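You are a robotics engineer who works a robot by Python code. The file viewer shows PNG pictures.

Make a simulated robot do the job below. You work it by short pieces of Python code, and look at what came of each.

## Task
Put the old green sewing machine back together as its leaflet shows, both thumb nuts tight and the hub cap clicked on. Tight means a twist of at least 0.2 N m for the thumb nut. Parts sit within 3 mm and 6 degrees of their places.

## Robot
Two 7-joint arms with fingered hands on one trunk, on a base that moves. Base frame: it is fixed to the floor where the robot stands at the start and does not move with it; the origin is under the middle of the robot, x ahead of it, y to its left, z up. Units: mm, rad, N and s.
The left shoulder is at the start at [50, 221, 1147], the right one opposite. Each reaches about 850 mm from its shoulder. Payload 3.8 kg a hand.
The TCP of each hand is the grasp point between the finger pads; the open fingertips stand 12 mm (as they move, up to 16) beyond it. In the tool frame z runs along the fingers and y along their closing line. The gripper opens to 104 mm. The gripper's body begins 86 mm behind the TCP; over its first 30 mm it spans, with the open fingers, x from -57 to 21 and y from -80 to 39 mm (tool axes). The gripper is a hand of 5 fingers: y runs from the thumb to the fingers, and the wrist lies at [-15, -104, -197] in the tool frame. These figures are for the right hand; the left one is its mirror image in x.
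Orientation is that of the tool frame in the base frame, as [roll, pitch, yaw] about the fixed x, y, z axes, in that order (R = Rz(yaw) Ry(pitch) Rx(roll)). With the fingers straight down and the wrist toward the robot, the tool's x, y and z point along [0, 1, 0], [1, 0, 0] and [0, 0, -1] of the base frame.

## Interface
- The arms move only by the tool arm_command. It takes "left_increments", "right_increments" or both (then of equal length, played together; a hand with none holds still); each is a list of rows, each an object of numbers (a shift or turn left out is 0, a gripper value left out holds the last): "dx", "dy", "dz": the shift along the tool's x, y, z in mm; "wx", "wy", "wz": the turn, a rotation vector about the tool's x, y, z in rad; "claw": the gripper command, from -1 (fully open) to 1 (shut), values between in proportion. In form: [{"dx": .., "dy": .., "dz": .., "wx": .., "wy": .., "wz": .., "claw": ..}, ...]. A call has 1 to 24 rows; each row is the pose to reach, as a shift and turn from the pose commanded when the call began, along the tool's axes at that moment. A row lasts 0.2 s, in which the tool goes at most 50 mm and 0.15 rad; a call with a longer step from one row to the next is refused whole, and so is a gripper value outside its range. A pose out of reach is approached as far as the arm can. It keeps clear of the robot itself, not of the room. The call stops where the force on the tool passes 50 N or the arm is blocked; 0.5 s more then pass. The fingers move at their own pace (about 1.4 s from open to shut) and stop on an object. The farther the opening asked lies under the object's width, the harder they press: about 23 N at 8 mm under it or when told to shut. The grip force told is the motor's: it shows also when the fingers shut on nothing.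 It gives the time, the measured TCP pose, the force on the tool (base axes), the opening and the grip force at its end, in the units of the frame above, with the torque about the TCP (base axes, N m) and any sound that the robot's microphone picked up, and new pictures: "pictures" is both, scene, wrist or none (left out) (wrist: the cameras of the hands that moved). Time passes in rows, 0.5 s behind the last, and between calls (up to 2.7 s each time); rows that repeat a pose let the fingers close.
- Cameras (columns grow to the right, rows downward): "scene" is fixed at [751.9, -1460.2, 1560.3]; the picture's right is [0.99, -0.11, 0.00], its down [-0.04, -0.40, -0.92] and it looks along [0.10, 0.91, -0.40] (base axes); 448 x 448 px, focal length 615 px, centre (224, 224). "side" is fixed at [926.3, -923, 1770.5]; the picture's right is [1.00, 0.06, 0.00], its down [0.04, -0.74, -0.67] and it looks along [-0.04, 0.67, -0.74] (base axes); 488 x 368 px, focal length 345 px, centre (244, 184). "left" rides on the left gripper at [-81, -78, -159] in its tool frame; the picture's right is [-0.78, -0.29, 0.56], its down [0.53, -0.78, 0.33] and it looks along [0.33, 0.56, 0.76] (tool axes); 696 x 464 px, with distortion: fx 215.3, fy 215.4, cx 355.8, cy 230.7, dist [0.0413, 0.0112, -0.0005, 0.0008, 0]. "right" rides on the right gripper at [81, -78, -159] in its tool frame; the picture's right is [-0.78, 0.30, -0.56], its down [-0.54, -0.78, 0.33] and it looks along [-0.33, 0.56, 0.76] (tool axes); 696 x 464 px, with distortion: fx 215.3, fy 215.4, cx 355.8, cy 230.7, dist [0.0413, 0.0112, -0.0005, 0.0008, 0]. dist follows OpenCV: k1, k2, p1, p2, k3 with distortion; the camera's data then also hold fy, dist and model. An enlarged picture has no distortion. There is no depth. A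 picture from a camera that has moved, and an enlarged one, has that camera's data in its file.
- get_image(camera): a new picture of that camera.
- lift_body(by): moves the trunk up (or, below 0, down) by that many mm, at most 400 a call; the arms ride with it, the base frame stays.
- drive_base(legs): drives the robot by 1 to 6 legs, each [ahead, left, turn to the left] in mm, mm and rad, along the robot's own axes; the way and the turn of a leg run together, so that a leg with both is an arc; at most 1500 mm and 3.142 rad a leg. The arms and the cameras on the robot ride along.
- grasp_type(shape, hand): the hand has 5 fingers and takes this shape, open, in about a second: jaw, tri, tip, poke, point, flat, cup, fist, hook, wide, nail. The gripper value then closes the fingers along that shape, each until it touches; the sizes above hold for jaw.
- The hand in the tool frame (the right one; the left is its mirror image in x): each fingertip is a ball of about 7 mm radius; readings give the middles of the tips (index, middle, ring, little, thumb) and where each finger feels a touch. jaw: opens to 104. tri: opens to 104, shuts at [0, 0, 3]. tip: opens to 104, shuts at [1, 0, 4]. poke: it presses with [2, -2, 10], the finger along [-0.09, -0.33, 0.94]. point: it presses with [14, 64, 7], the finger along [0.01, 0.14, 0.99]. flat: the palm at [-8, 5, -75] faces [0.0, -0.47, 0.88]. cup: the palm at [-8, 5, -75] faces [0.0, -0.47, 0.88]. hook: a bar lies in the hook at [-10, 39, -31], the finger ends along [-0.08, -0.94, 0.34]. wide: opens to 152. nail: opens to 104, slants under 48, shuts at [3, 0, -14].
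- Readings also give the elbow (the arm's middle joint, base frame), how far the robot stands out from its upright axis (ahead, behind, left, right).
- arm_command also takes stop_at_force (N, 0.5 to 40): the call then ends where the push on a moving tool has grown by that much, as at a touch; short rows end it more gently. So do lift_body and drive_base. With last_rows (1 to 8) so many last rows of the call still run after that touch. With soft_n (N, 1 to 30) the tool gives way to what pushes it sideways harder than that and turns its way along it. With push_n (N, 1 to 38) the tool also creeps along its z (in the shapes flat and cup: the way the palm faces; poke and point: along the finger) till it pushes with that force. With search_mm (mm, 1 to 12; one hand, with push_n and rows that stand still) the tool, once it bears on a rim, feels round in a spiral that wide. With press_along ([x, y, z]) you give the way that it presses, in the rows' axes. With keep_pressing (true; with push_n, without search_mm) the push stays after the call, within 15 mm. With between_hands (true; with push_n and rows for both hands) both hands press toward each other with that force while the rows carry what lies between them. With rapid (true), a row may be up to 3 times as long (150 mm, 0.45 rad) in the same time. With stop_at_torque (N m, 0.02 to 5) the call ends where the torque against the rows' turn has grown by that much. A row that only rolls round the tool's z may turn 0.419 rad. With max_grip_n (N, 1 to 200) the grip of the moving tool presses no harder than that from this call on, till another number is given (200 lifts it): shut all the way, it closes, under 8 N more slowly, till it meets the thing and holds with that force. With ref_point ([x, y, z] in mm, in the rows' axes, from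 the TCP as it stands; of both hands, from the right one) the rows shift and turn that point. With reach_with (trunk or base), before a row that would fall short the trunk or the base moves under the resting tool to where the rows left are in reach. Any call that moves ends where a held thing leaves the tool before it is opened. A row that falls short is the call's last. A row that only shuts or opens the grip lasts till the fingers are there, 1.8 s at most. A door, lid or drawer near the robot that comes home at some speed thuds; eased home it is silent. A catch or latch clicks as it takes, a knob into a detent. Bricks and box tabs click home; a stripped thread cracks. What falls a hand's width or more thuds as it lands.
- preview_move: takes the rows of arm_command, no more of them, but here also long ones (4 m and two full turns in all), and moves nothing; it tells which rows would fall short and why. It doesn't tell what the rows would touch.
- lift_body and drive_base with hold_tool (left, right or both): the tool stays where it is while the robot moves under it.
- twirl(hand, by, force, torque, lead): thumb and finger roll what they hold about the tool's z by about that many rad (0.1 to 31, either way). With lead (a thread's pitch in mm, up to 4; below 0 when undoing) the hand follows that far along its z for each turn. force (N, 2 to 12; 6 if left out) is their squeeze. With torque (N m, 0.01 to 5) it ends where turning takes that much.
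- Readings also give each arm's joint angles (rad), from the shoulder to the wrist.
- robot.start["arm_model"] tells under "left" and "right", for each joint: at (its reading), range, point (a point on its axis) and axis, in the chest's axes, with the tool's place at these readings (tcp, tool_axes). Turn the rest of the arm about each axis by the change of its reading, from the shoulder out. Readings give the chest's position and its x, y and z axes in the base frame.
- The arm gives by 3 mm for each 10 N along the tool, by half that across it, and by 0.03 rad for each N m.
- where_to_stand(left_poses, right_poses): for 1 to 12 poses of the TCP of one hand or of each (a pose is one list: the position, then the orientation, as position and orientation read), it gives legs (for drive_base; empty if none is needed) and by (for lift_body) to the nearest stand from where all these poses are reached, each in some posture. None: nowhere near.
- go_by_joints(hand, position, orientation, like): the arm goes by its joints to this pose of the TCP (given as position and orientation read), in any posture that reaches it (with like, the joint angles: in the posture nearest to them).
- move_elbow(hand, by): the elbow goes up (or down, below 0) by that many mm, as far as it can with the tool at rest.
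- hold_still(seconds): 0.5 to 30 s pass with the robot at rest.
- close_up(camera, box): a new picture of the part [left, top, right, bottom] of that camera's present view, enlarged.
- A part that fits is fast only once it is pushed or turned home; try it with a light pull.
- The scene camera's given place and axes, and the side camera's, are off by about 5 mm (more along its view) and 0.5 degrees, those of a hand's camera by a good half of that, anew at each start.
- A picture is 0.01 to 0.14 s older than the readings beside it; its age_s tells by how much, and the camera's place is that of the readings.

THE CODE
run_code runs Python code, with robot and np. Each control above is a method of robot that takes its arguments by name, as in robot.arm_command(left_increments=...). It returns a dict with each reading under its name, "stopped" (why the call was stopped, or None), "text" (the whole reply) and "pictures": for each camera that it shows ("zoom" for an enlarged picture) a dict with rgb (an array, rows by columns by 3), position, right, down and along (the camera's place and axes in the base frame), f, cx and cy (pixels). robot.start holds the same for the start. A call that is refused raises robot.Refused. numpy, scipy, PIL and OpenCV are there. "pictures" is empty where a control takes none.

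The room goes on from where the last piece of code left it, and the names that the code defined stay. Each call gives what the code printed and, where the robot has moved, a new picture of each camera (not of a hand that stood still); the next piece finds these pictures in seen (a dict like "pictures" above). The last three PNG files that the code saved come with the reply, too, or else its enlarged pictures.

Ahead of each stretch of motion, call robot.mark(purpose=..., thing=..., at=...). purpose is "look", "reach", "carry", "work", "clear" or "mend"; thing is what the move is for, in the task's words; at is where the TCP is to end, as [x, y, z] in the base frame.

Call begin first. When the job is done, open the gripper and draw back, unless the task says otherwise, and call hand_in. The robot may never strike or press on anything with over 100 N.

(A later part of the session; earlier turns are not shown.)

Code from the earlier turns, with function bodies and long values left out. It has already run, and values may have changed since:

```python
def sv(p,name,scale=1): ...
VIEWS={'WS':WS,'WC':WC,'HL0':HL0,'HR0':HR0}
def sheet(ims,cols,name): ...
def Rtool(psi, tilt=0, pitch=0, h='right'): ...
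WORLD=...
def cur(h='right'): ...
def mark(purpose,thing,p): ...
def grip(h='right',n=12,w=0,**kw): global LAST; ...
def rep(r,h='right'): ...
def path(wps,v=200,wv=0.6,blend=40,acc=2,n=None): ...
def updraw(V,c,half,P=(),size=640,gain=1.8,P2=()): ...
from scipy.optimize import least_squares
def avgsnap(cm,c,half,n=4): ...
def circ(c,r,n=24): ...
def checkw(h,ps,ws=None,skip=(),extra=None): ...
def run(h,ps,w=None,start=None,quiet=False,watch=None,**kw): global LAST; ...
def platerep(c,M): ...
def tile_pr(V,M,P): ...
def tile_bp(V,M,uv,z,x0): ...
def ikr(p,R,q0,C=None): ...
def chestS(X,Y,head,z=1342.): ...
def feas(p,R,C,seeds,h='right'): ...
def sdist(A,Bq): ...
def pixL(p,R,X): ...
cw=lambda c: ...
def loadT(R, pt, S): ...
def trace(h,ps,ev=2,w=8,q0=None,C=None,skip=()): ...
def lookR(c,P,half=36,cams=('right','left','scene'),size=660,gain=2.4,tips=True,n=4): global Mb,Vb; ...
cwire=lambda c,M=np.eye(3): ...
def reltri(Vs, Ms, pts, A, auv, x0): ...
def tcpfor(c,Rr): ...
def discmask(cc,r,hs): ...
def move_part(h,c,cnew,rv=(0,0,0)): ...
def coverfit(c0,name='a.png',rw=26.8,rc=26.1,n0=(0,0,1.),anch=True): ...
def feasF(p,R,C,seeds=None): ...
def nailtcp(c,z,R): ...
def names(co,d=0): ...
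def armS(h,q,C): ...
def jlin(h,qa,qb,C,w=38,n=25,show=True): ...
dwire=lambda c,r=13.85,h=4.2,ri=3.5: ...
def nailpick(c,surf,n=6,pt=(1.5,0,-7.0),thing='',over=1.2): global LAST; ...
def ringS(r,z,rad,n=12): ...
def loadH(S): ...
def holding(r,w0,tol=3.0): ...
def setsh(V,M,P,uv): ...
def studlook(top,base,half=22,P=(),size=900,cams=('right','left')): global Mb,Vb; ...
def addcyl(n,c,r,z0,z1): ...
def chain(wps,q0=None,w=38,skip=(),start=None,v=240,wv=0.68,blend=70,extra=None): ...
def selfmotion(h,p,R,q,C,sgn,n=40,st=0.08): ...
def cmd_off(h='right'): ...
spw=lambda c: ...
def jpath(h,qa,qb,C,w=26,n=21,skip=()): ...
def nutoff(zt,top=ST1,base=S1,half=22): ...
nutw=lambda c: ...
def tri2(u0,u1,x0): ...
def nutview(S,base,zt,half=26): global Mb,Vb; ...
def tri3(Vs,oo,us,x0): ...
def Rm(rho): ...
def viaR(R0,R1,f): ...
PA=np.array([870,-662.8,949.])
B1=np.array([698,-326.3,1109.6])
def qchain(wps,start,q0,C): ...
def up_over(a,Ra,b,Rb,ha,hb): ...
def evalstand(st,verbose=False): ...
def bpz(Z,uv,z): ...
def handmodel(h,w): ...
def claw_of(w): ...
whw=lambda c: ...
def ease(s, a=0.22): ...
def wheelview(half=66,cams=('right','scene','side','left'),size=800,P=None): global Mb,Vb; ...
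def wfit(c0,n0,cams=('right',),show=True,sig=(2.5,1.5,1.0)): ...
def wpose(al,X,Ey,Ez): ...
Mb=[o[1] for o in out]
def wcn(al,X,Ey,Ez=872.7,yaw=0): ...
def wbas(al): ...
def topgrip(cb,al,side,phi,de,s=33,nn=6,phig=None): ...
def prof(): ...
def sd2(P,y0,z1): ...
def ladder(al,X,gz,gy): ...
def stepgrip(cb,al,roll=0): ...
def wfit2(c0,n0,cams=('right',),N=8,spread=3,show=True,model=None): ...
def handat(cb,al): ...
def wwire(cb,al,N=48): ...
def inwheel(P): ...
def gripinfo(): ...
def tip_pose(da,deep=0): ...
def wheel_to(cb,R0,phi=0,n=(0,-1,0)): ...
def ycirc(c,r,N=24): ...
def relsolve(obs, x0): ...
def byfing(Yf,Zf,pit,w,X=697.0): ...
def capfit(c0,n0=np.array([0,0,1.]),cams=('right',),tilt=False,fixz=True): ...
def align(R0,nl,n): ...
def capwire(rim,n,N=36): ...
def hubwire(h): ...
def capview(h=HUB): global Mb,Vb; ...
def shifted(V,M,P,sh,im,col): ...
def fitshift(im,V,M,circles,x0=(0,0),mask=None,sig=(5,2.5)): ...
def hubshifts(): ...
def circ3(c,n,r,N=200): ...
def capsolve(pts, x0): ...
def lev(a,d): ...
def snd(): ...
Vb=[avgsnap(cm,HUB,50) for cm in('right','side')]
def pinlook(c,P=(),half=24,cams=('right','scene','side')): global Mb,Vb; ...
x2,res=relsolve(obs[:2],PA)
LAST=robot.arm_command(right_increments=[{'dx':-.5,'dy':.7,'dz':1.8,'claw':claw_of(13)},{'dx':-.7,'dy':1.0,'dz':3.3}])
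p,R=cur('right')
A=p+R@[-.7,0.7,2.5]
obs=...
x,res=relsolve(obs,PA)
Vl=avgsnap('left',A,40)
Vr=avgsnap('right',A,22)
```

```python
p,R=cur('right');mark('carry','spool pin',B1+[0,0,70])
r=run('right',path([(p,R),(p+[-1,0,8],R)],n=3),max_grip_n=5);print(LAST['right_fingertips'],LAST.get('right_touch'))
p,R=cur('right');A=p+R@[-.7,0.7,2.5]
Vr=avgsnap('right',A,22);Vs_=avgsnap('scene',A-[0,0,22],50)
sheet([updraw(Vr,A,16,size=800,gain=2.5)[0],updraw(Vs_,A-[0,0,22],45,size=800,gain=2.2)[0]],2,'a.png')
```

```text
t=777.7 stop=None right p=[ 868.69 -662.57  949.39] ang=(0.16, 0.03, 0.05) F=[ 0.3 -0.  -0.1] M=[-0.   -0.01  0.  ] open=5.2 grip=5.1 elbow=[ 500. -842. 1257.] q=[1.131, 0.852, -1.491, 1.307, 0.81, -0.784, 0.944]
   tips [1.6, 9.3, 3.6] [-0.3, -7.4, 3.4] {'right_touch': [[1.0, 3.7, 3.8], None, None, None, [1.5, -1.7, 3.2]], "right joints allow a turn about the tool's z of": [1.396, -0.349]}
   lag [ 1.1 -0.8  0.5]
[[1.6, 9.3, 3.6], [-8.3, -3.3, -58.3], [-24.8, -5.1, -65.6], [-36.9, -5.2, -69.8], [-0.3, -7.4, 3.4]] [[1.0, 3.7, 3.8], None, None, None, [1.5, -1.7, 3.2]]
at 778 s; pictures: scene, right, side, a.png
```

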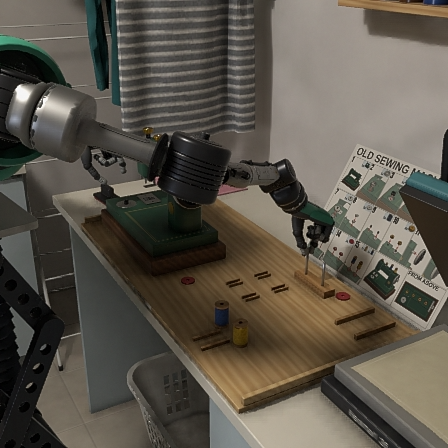

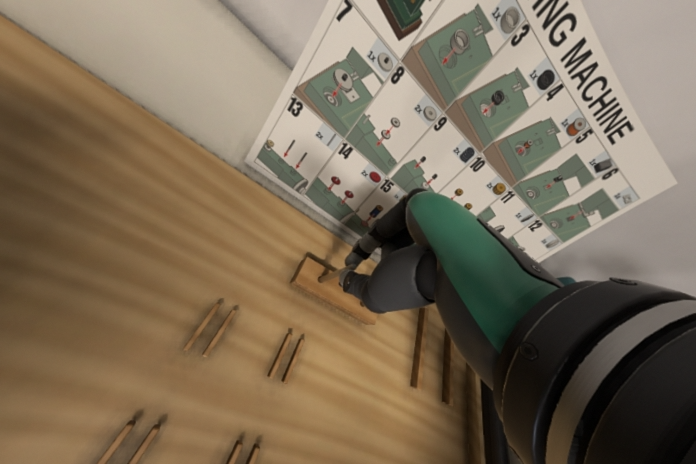

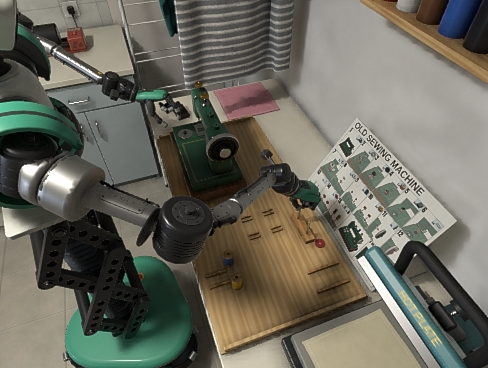

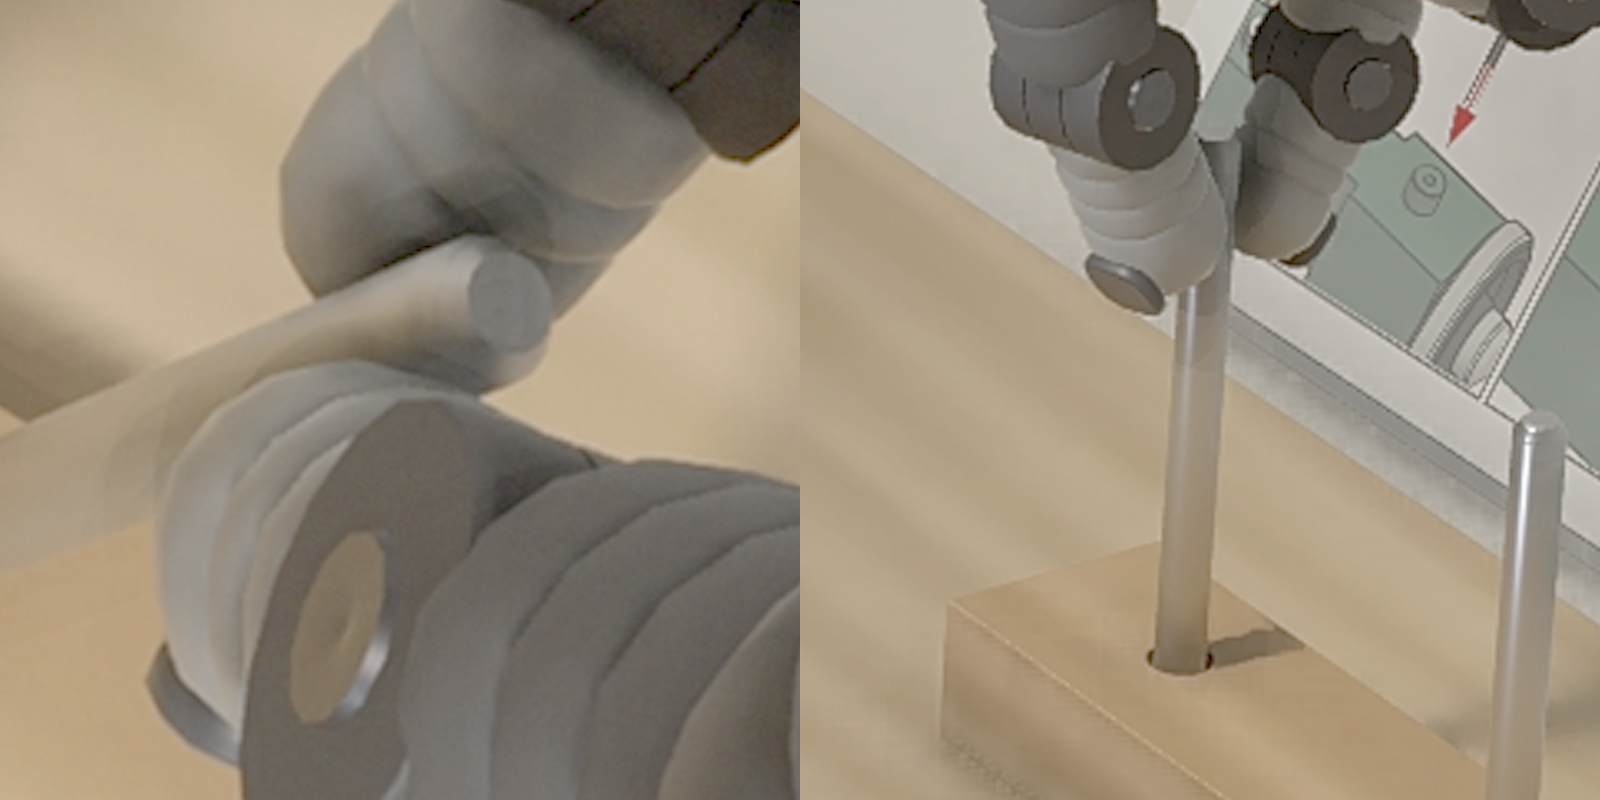

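```python
p,R=cur('right');Rb=Rtool(25);pb=B1+[0,0,78]-Rb@np.array([1,1,0])
WORLD.pop('pinA',None)
wps=[(p+[0,0,50],R),(np.array([800,-500,1170]),viaR(R,Rb,.6)),(pb+[10,-18,24],Rb),(pb,Rb)]
ps,Q,info=chain(wps,w=6,v=220,blend=32);print(info)
pinS=np.array([[1,1,z,3.] for z in np.linspace(-8,66,12)])
hc=checkw('right',ps,extra=pinS);print([(x[0]-p).round(1).tolist() for x in ps[:4]])
r=run('right',ps,watch=.5);print(LAST['right_fingertips'],LAST.get('right_touch'))
def pinwire(L=68):
    p,R=cur('right');return np.array([p+R@[1,1,z] for z in np.linspace(-8,L,12)])
def bosslook(Bc,P=(),half=24,up_=6,cams=('right','left','scene','side'),size=800):
    global Vb,Mb
    c=Bc+[0,0,up_];Vb=[avgsnap(cm,c,half+10) for cm in cams]
    out=[updraw(V,c,half,P=P,P2=np.r_[circ(Bc,3.2,10)[0],circ(Bc,11,24)[0]],size=size,gain=2.2) for V in Vb];Mb=[o[1] for o in out];sheet([o[0] for o in out],2,'a.png')
bosslook(B1,pinwire(),half=28,up_=10)
```

```text
{'n': 18, 'err': 0.0, 'm': 0.59, 'dq': 0.09, 'q6min': 0.79, 'arm': (183, 'presslid'), 'hand': ('tips/wheel', 59.2), 'end': [1.51, 0.37, -1.41, 1.73, 0.97, -1.41, 1.09]}
18 rows; hand [-5, 8, 35, 66, 99, 121, 105, 85, 60, 28, 14, 32, 38, 26, 16, 11, 9, 9] ('load/holder', -5.1) arm (182, 'presslid') ikerr 0.0 margin 0.58 end [ 1.52  0.37 -1.41  1.73  0.97 -1.42  1.09]
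  steps 41 0.044 every row is in reach
[[0.0, 0.0, 5.0], [0.0, 0.0, 19.0], [-1.4, 3.2, 45.5], [-10.7, 25.4, 76.7]]
t=781.7 stop=None right p=[ 698.56 -327.31 1188.43] ang=(24.68, 0.3, -0.12) F=[-0.3 -0.3  0.1] M=[-0.01 -0.01  0.  ] open=6.9 grip=5.0 elbow=[ 566. -708. 1338.] q=[1.527, 0.365, -1.414, 1.723, 0.976, -1.414, 1.096]
   tips [0.9, 9.0, 3.0] [-0.1, -7.9, 2.2] {'right_touch': [[2.1, 4.5, 2.9], None, None, None, [1.0, -1.7, 3.3]], "right joints allow a turn about the tool's z of": [1.92, -2.269]}
   lag [ 0.4 -1.3 -0.3]
[[0.9, 9.0, 3.0], [-7.7, -3.3, -56.7], [-25.2, -5.0, -63.9], [-36.9, -5.2, -69.8], [-0.1, -7.9, 2.2]] [[2.1, 4.5, 2.9], None, None, None, [1.0, -1.7, 3.3]]
at 782 s; pictures: scene, right, side, a.png
```

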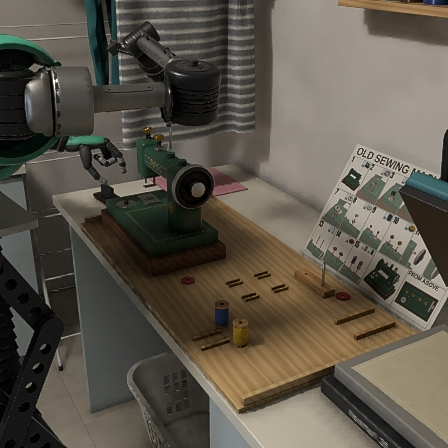

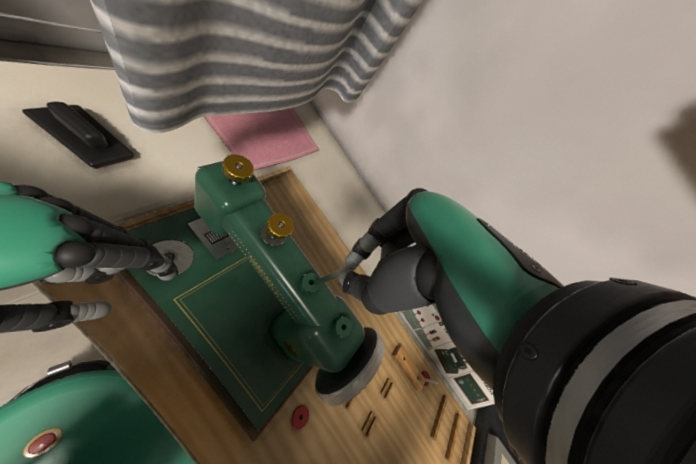

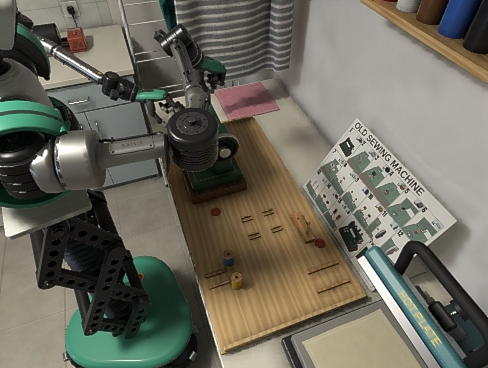

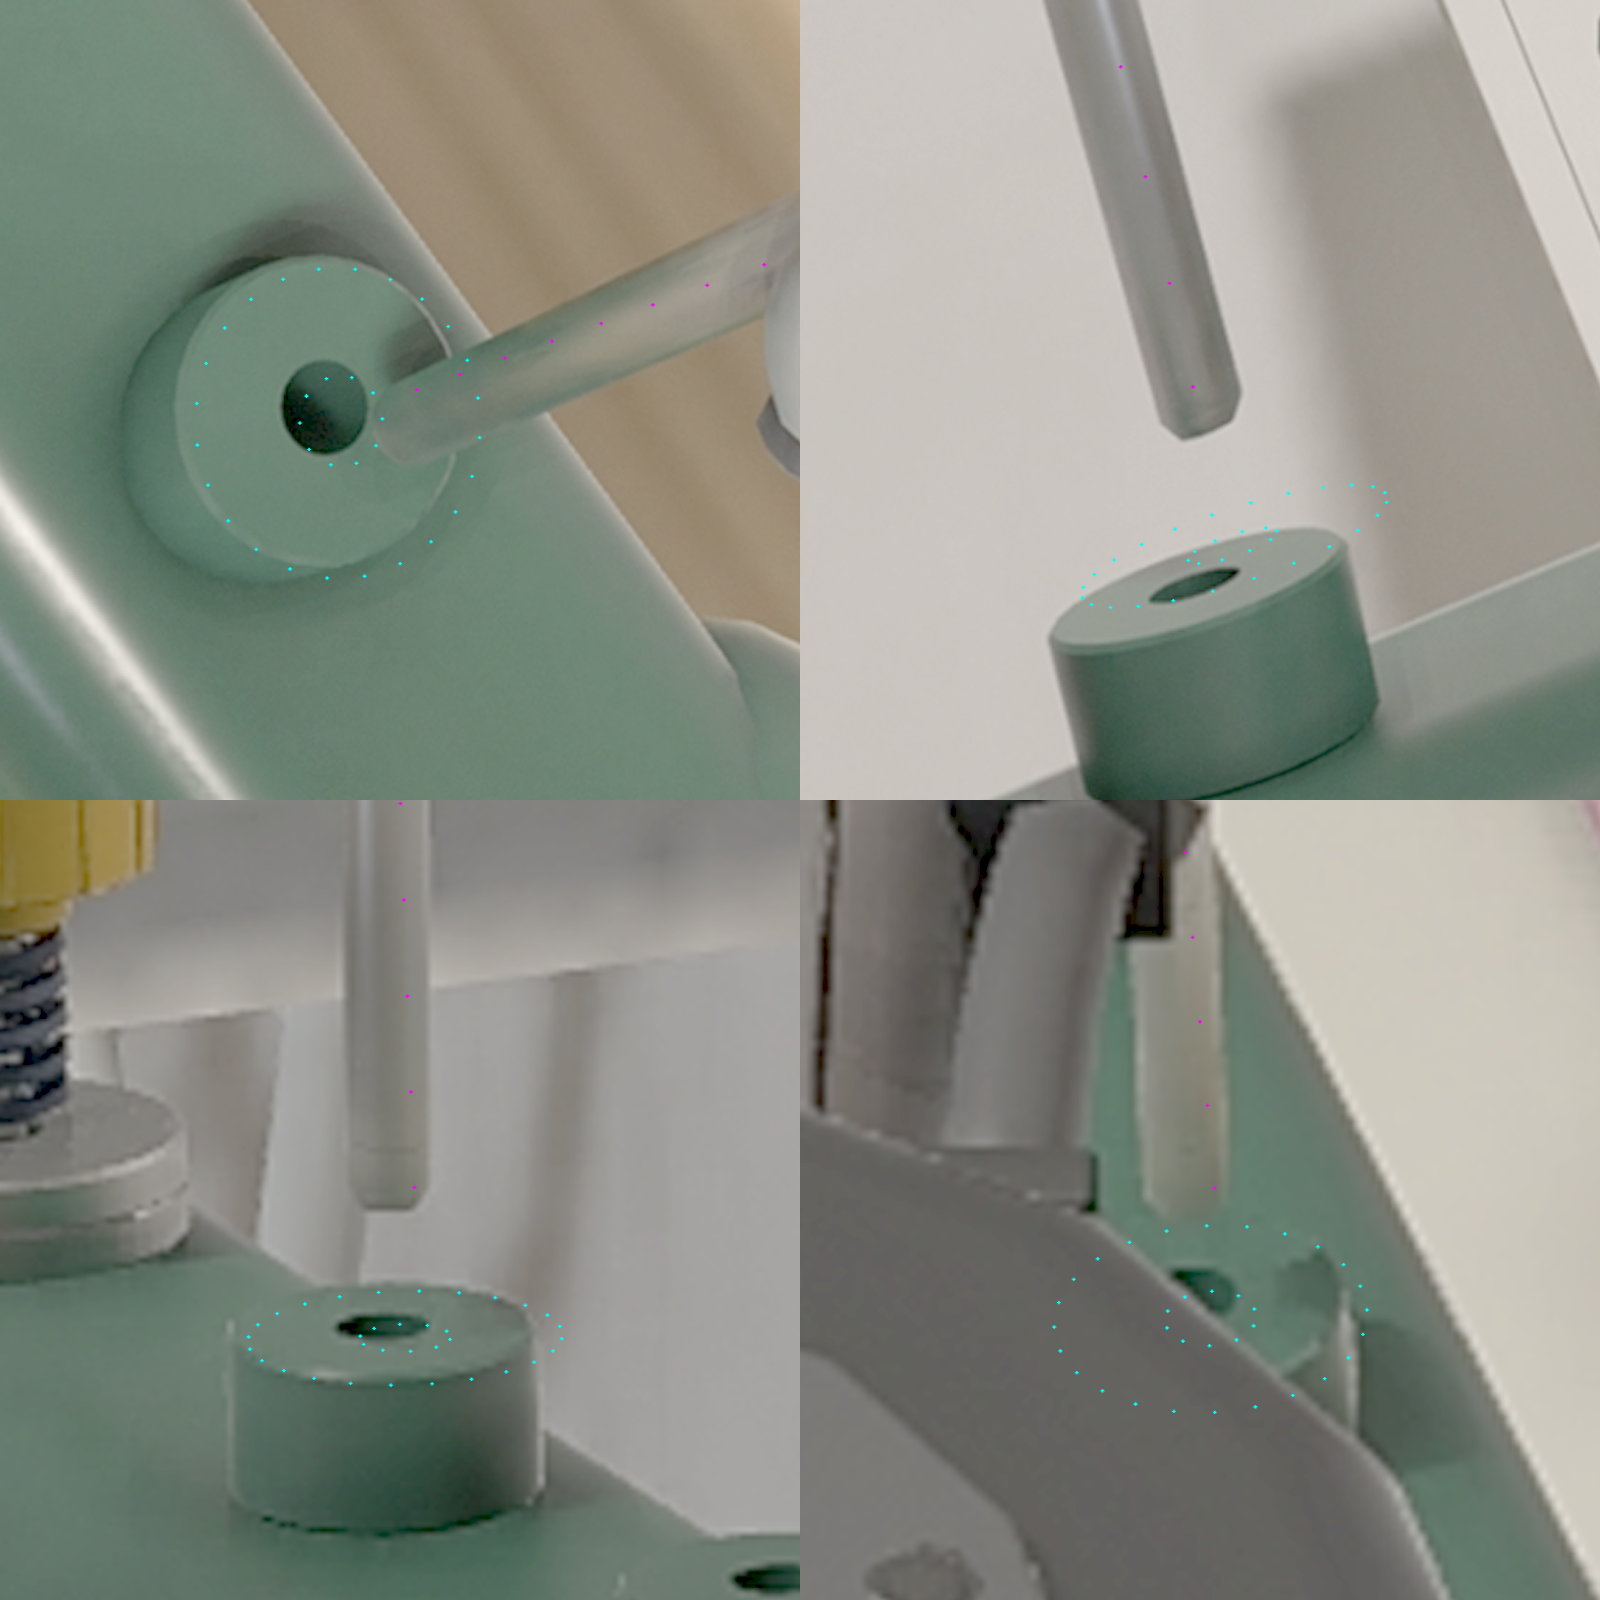

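```python
def pinoff(Bc,holes,tips,tops=None,idx=(0,1,2)):
    obs=[(Vb[i],Mb[i],Bc,h,t) for i,h,t in zip(idx,holes,tips)]
    x,res=relsolve(obs,Bc+[0,0,8]);print('tip offset',(x-Bc).round(1),res)
    if tops:
        def f(d):
            o=[]
            for i,tp in tops:
                t=np.array(tips[idx.index(i)],float);a=tile_pr(Vb[i],Mb[i],x+25*np.array([d[0],d[1],1]))-tile_pr(Vb[i],Mb[i],x);b=np.array(tp)-t
                o.append(np.cross(np.r_[a,0],np.r_[b,0])[2]/np.linalg.norm(a)/np.linalg.norm(b))
            return o
        d=least_squares(f,[0,0]).x;print('lean deg',np.degrees(d).round(1));return x-Bc,d
    return x-Bc,None
off,ln=pinoff(B1,[(325,407),(395,585),(383,526)],[(398,428),(408,430),(390,405)],[(1,(292,0)),(2,(388,0))])
off2,_=pinoff(B1,[(395,585),(383,526)],[(408,430),(390,405)],idx=(1,2))
```

```text
tip offset [-0.8 -3.   9.6] [ 0.13 -0.02 -0.06  0.04 -0.26  0.12]
lean deg [2.8 2.3]
tip offset [-0.5 -3.1  9.6] [-0.05 -0.07 -0.01  0.08]
at 782 s; pictures: none, as the robot has not moved
```

```python
def pinmove(Bc,off,ln,h,n=4):
    p,R=cur('right');tip=Bc+off;Rr=np.eye(3) if ln is None else align(np.eye(3),np.array([ln[0],ln[1],1])/np.linalg.norm([ln[0],ln[1],1]),np.array([0,0,1.]))
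    return Bc+[0,0,h]+Rr@(p-tip),Rr@R
p,R=cur('right');tg=pinmove(B1,np.array([-.6,-3.0,9.6]),ln,2.8)
r=run('right',path([(p,R),tg],n=4));print(LAST.get('right_touch'))
bosslook(B1,half=20,up_=8,cams=('left','scene'),size=900)
```

```text
t=782.8 stop=None right p=[ 694.59 -326.98 1180.24] ang=(24.69, -0.95, 3.31) F=[-0.1  0.3  0.1] M=[-0.02 -0.   -0.01] open=6.9 grip=5.4 elbow=[ 565. -719. 1333.] q=[1.501, 0.401, -1.426, 1.796, 0.901, -1.379, 1.154]
   tips [0.9, 9.0, 3.0] [-0.1, -7.9, 2.2] {'right_touch': [[2.2, 3.9, 2.7], None, None, None, [2.0, -1.3, 3.2]], "right joints allow a turn about the tool's z of": [2.094, -2.443]}
   lag [ 1.4 -1.3  1.4]
[[2.2, 3.9, 2.7], None, None, None, [2.0, -1.3, 3.2]]
at 783 s; pictures: scene, right, side, a.png
```

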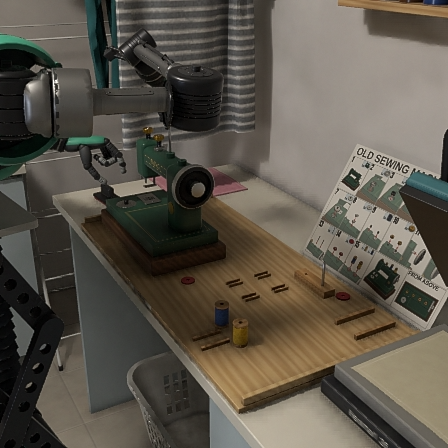

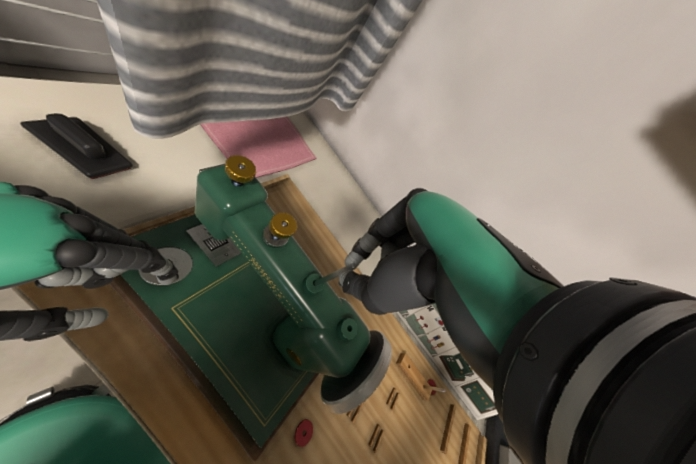

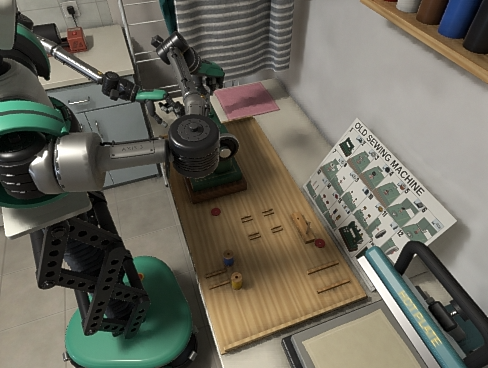

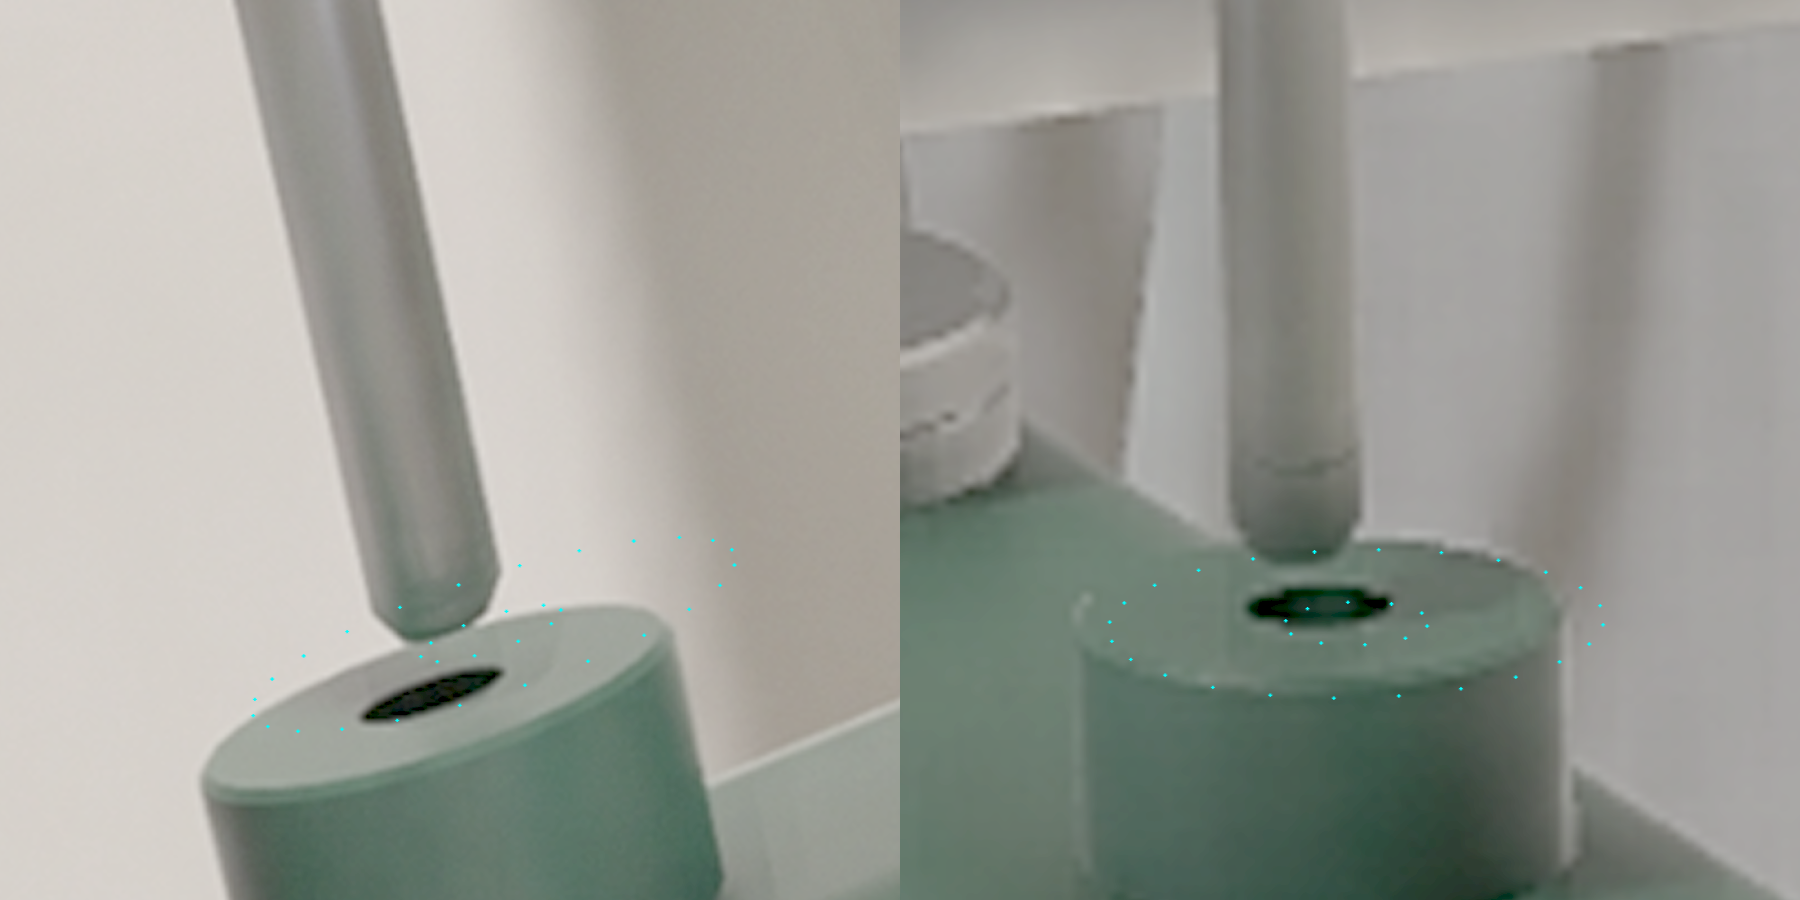

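```python
off,ln=pinoff(B1,[(432,695),(420,606)],[(442,622),(398,550)],[(0,(306,0)),(1,(382,0))],idx=(0,1))
p,R=cur('right');d=-off*[1,1,0];mark('work','spool pin',p+d-[0,0,18])
r=run('right',[(p+d*.6,R),(p+d-[0,0,.8],R)]);p1,R1=cur('right');print((p1-p).round(1))
bosslook(B1,half=20,up_=8,cams=('left','scene'),size=900)
```

```text
tip offset [-1.3 -0.7  3. ] [ 0.03  0.05  0.01 -0.05]
lean deg [ 0.3 -0. ]
t=783.5 stop=None right p=[ 696.57 -325.56 1178.89] ang=(24.7, -0.91, 3.23) F=[-0.4  0.7 -0.5] M=[-0.    0.02 -0.01] open=6.9 grip=5.5 elbow=[ 565. -718. 1333.] q=[1.501, 0.398, -1.428, 1.791, 0.899, -1.377, 1.152]
   tips [0.9, 9.0, 3.0] [-0.1, -7.9, 2.2] {'right_touch': [[1.4, 4.2, 3.4], None, None, None, [1.7, -2.4, 3.4]], "right joints allow a turn about the tool's z of": [2.094, -2.443]}
   lag [ 0.7 -1.8  1.9]
[ 2.   1.4 -1.4]
at 783 s; pictures: scene, side, a.png
```

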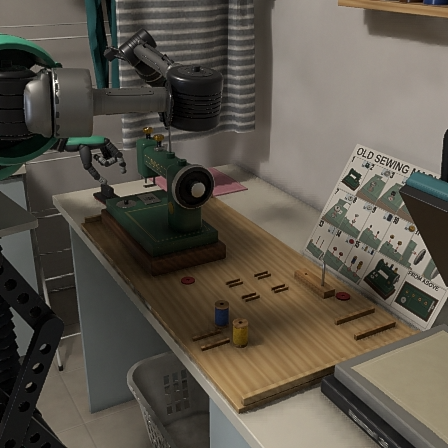

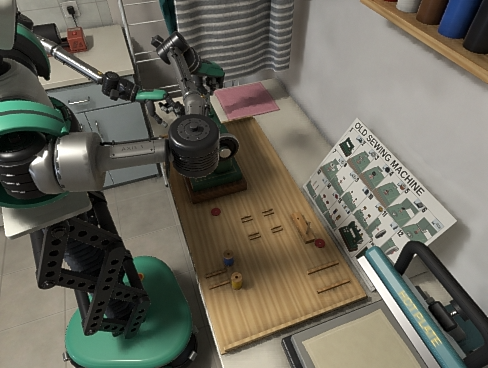

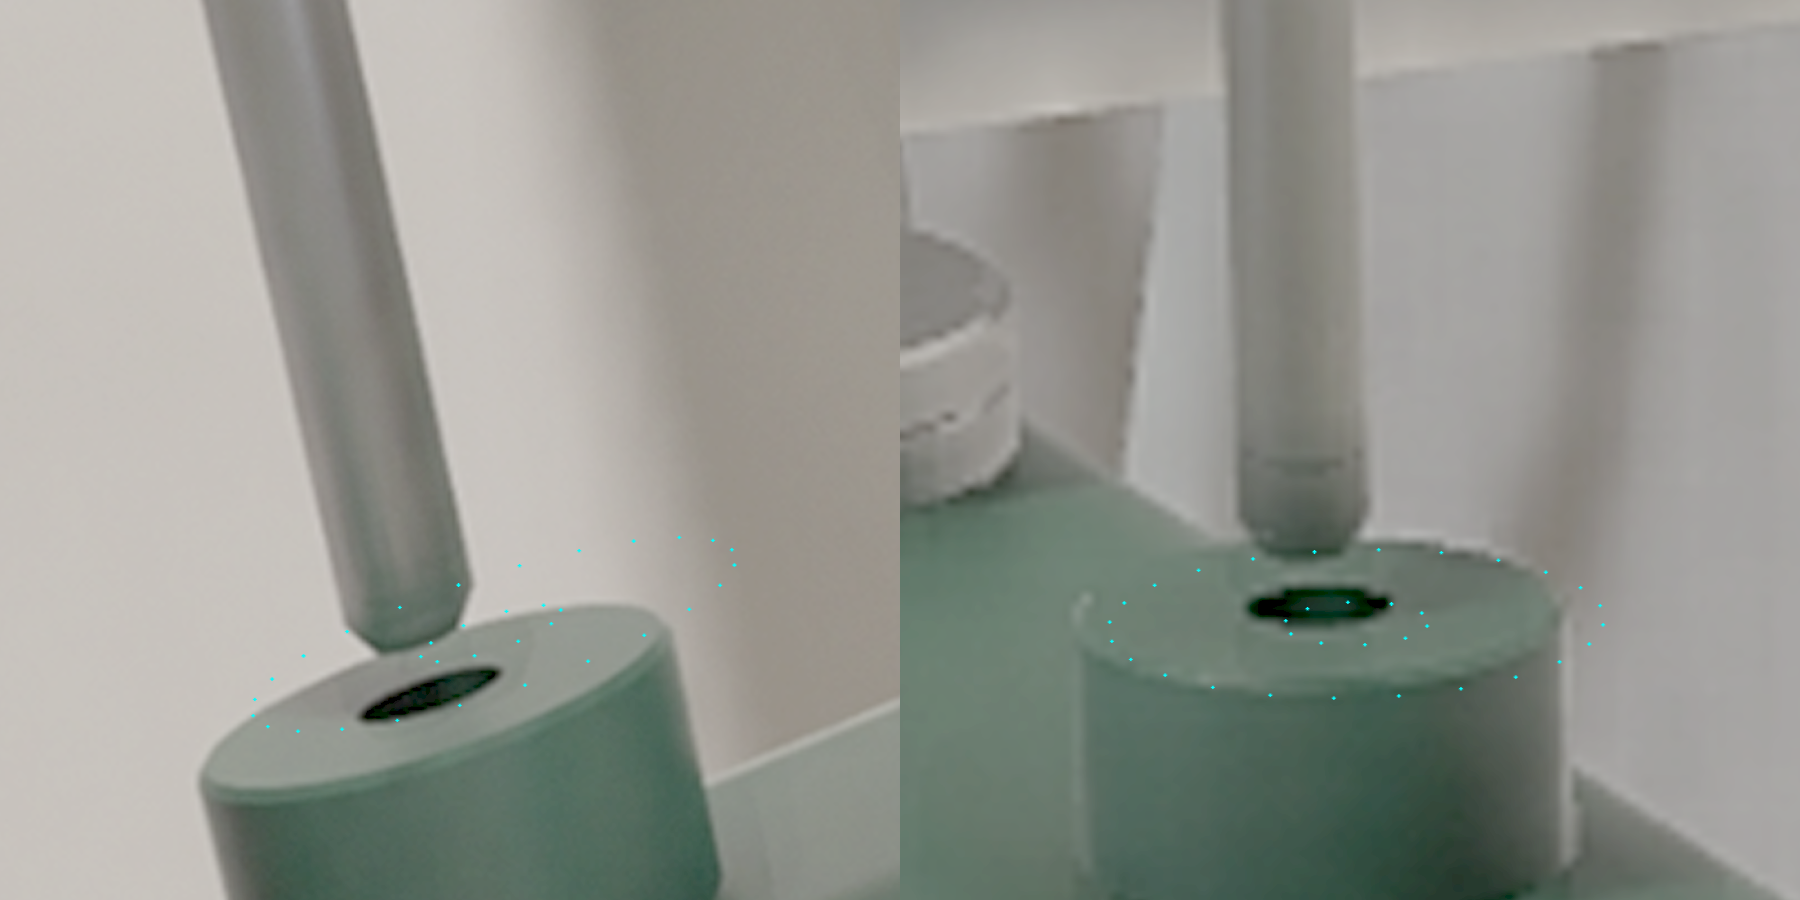

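```python
off,_=pinoff(B1,[(432,695),(420,606)],[(414,636),(406,543)],idx=(0,1))
p,R=cur('right');d=-off*[1,1,0]*.8
ps=[(p+d-[0,0,z],R) for z in(1.5,3.5,6,9,12,15,18,21,24)]
r=run('right',ps,stop_at_force=2.5);p1,R1=cur('right');print((p1-p).round(1),LAST.get('right_touch'),snd())
bosslook(B1,half=48,up_=38,cams=('left','scene'),size=900)
```

```text
tip offset [-0.4  0.4  2.8] [-0.02 -0.04 -0.01  0.04]
t=785.7 stop=stopped in row 9 (right hand): the force on the tool changed by as much as was asked; the commanded pose now lies on the row's line, as far along as the tool got right p=[ 696.72 -326.64 1163.6 ] ang=(24.59, -0.9, 3.29) F=[ 1.  -1.4  0. ] M=[-0.03  0.    0.01] open=6.9 grip=5.3 elbow=[ 563. -718. 1324.] q=[1.473, 0.401, -1.442, 1.792, 0.867, -1.358, 1.162]
   tips [1.8, 4.9, 1.8] [1.1, -5.1, 1.7] {'right_touch': [[4.1, 1.4, 2.3], None, None, None, [3.9, 0.0, 2.2]], "right joints allow a turn about the tool's z of": [2.094, -2.443], 'stopped in row 9 (right hand)': "the force on the tool changed by as much as was asked; the commanded pose now lies on the row's line, as far along as the tool got"}
   lag [ 1.2 -1.4  1.3]
[  0.2  -1.1 -15.3] [[4.1, 1.4, 2.3], None, None, None, [3.9, 0.0, 2.2]] []
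at 786 s; pictures: scene, right, side, a.png
```

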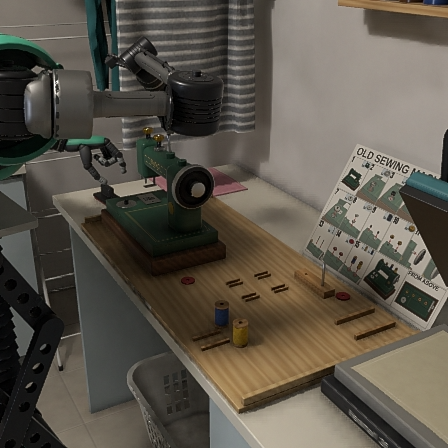

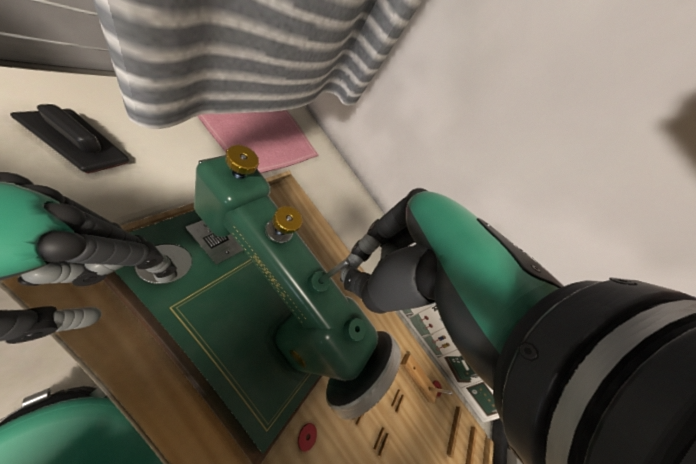

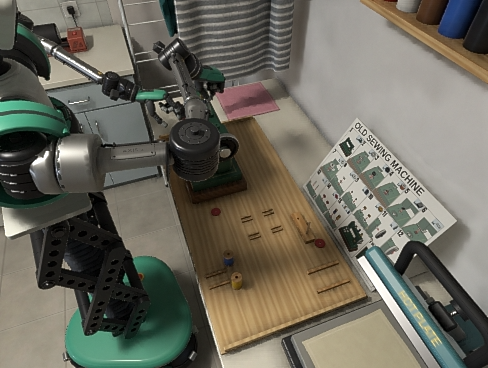

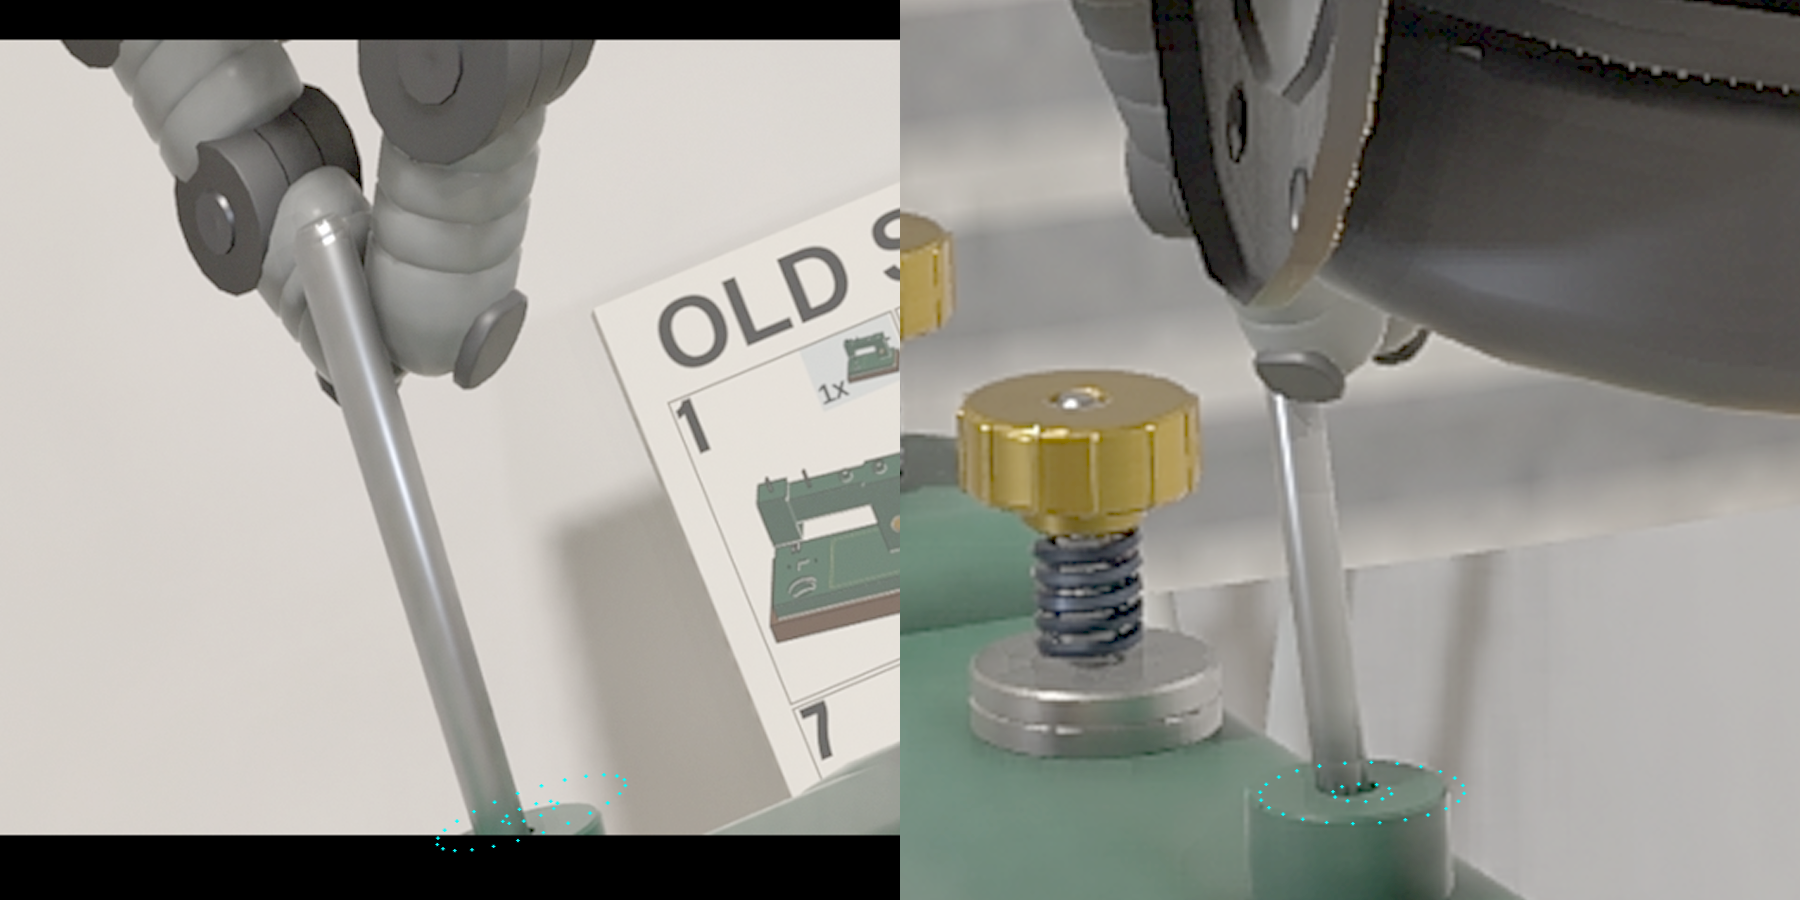

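```python
p,R=cur('right');mark('clear','spool pin',p+[0,0,25])
LAST=robot.arm_command(right_increments=[{'claw':claw_of(22)}]);rep(LAST)
bosslook(B1,np.linspace(B1,B1+[0,0,66],12),half=48,up_=30,cams=('left','scene'),size=900)
```

```text
t=787.2 stop=None right p=[ 696.54 -326.12 1163.93] ang=(24.61, -0.9, 3.32) F=[-0.1 -0.8 -0.1] M=[ 0.03 -0.03  0.04] open=21.6 grip=0.0 elbow=[ 563. -718. 1324.] q=[1.473, 0.401, -1.442, 1.792, 0.867, -1.358, 1.162]
   tips [1.3, 18.7, 3.9] [0.0, -19.4, 3.4] {'right_mean force': [0.41, 0.02, -0.02], "right joints allow a turn about the tool's z of": [2.094, -2.443]}
   lag [ 1.4 -1.7  1.2]
at 787 s; pictures: scene, right, side, a.png
```

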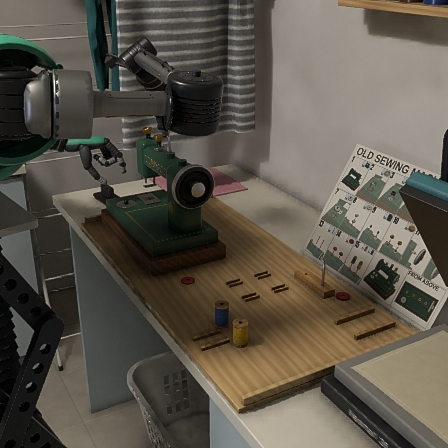

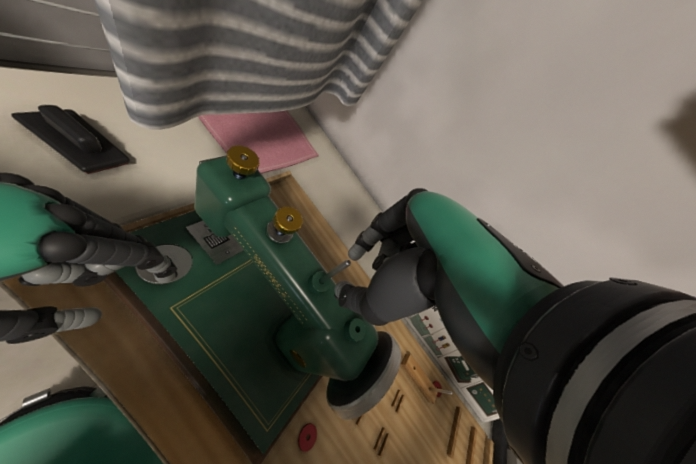

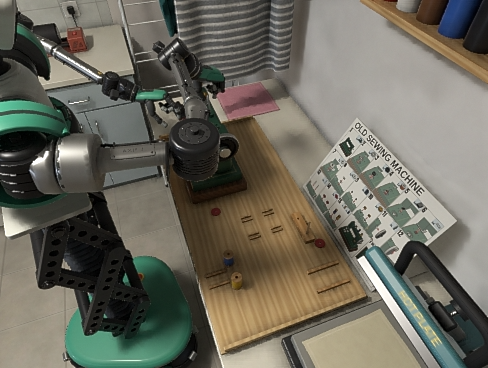

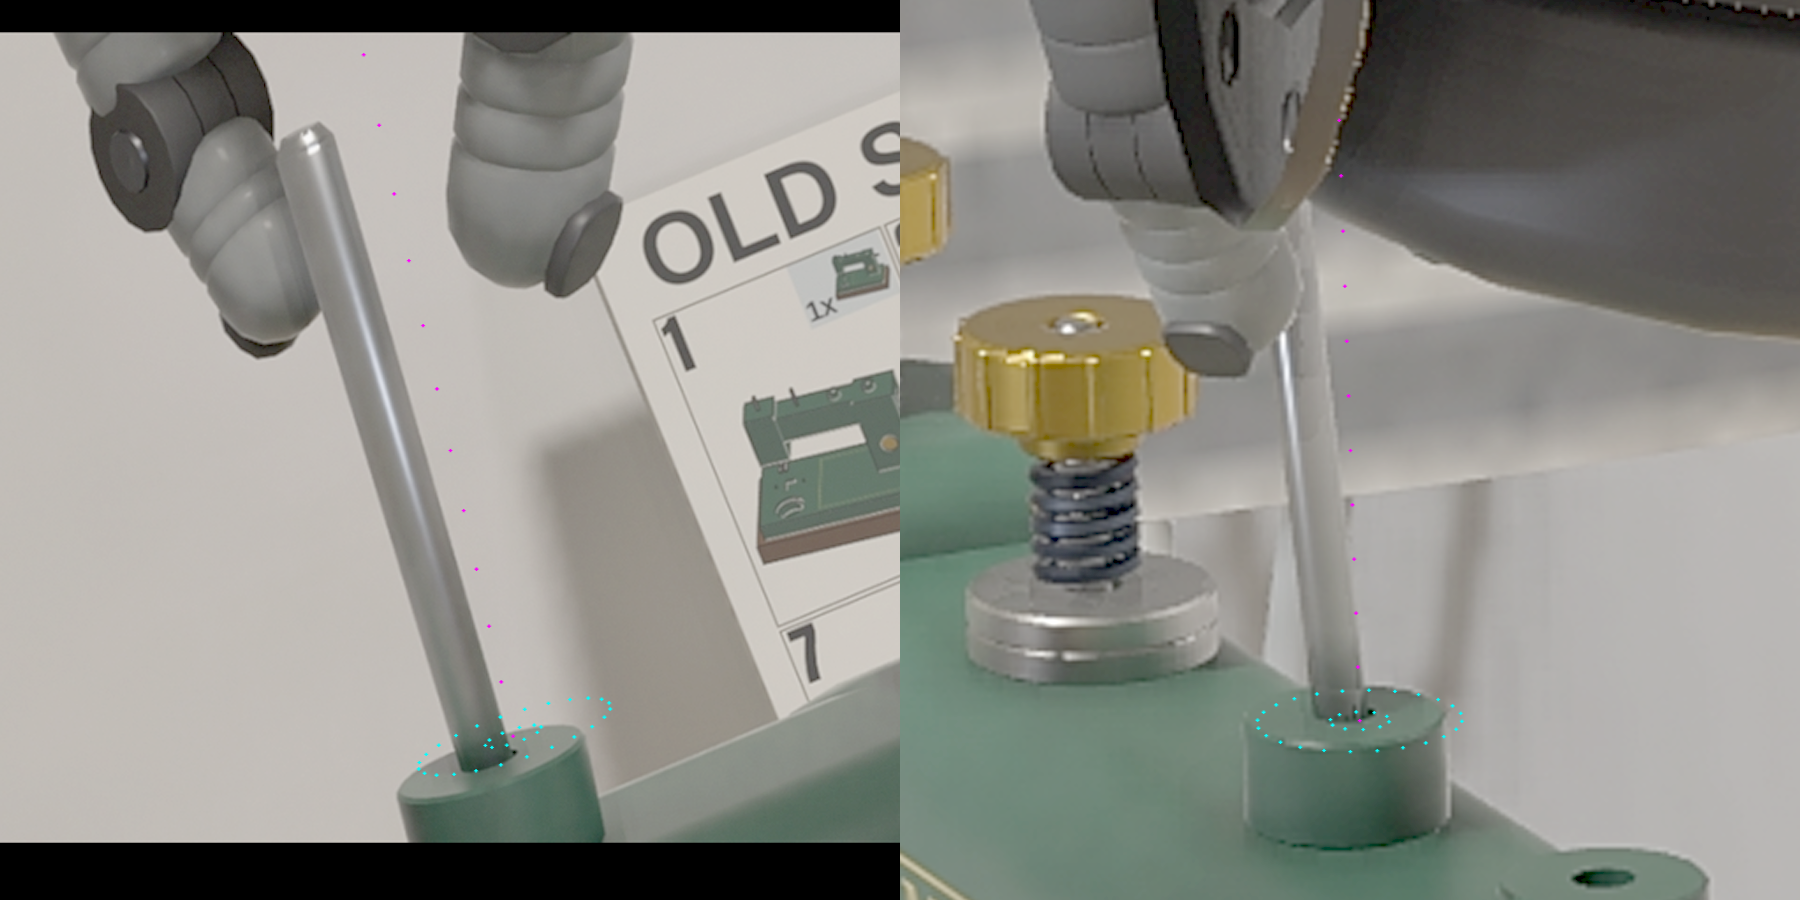

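```python
z=robot.close_up(camera='scene',box=[295,215,420,340]);sv(z['pictures']['zoom']['rgb'],'a.png')
print([k for k in VIEWS if 'eaf' in k.lower() or 'L' in k][:30])
z=robot.get_image(camera='left');sv(z['pictures']['left']['rgb'],'b.png')
```

```text
['HL0', 'HL1', 'HL2', 'L5', 'L5t']
at 787 s; pictures: a.png, b.png
```

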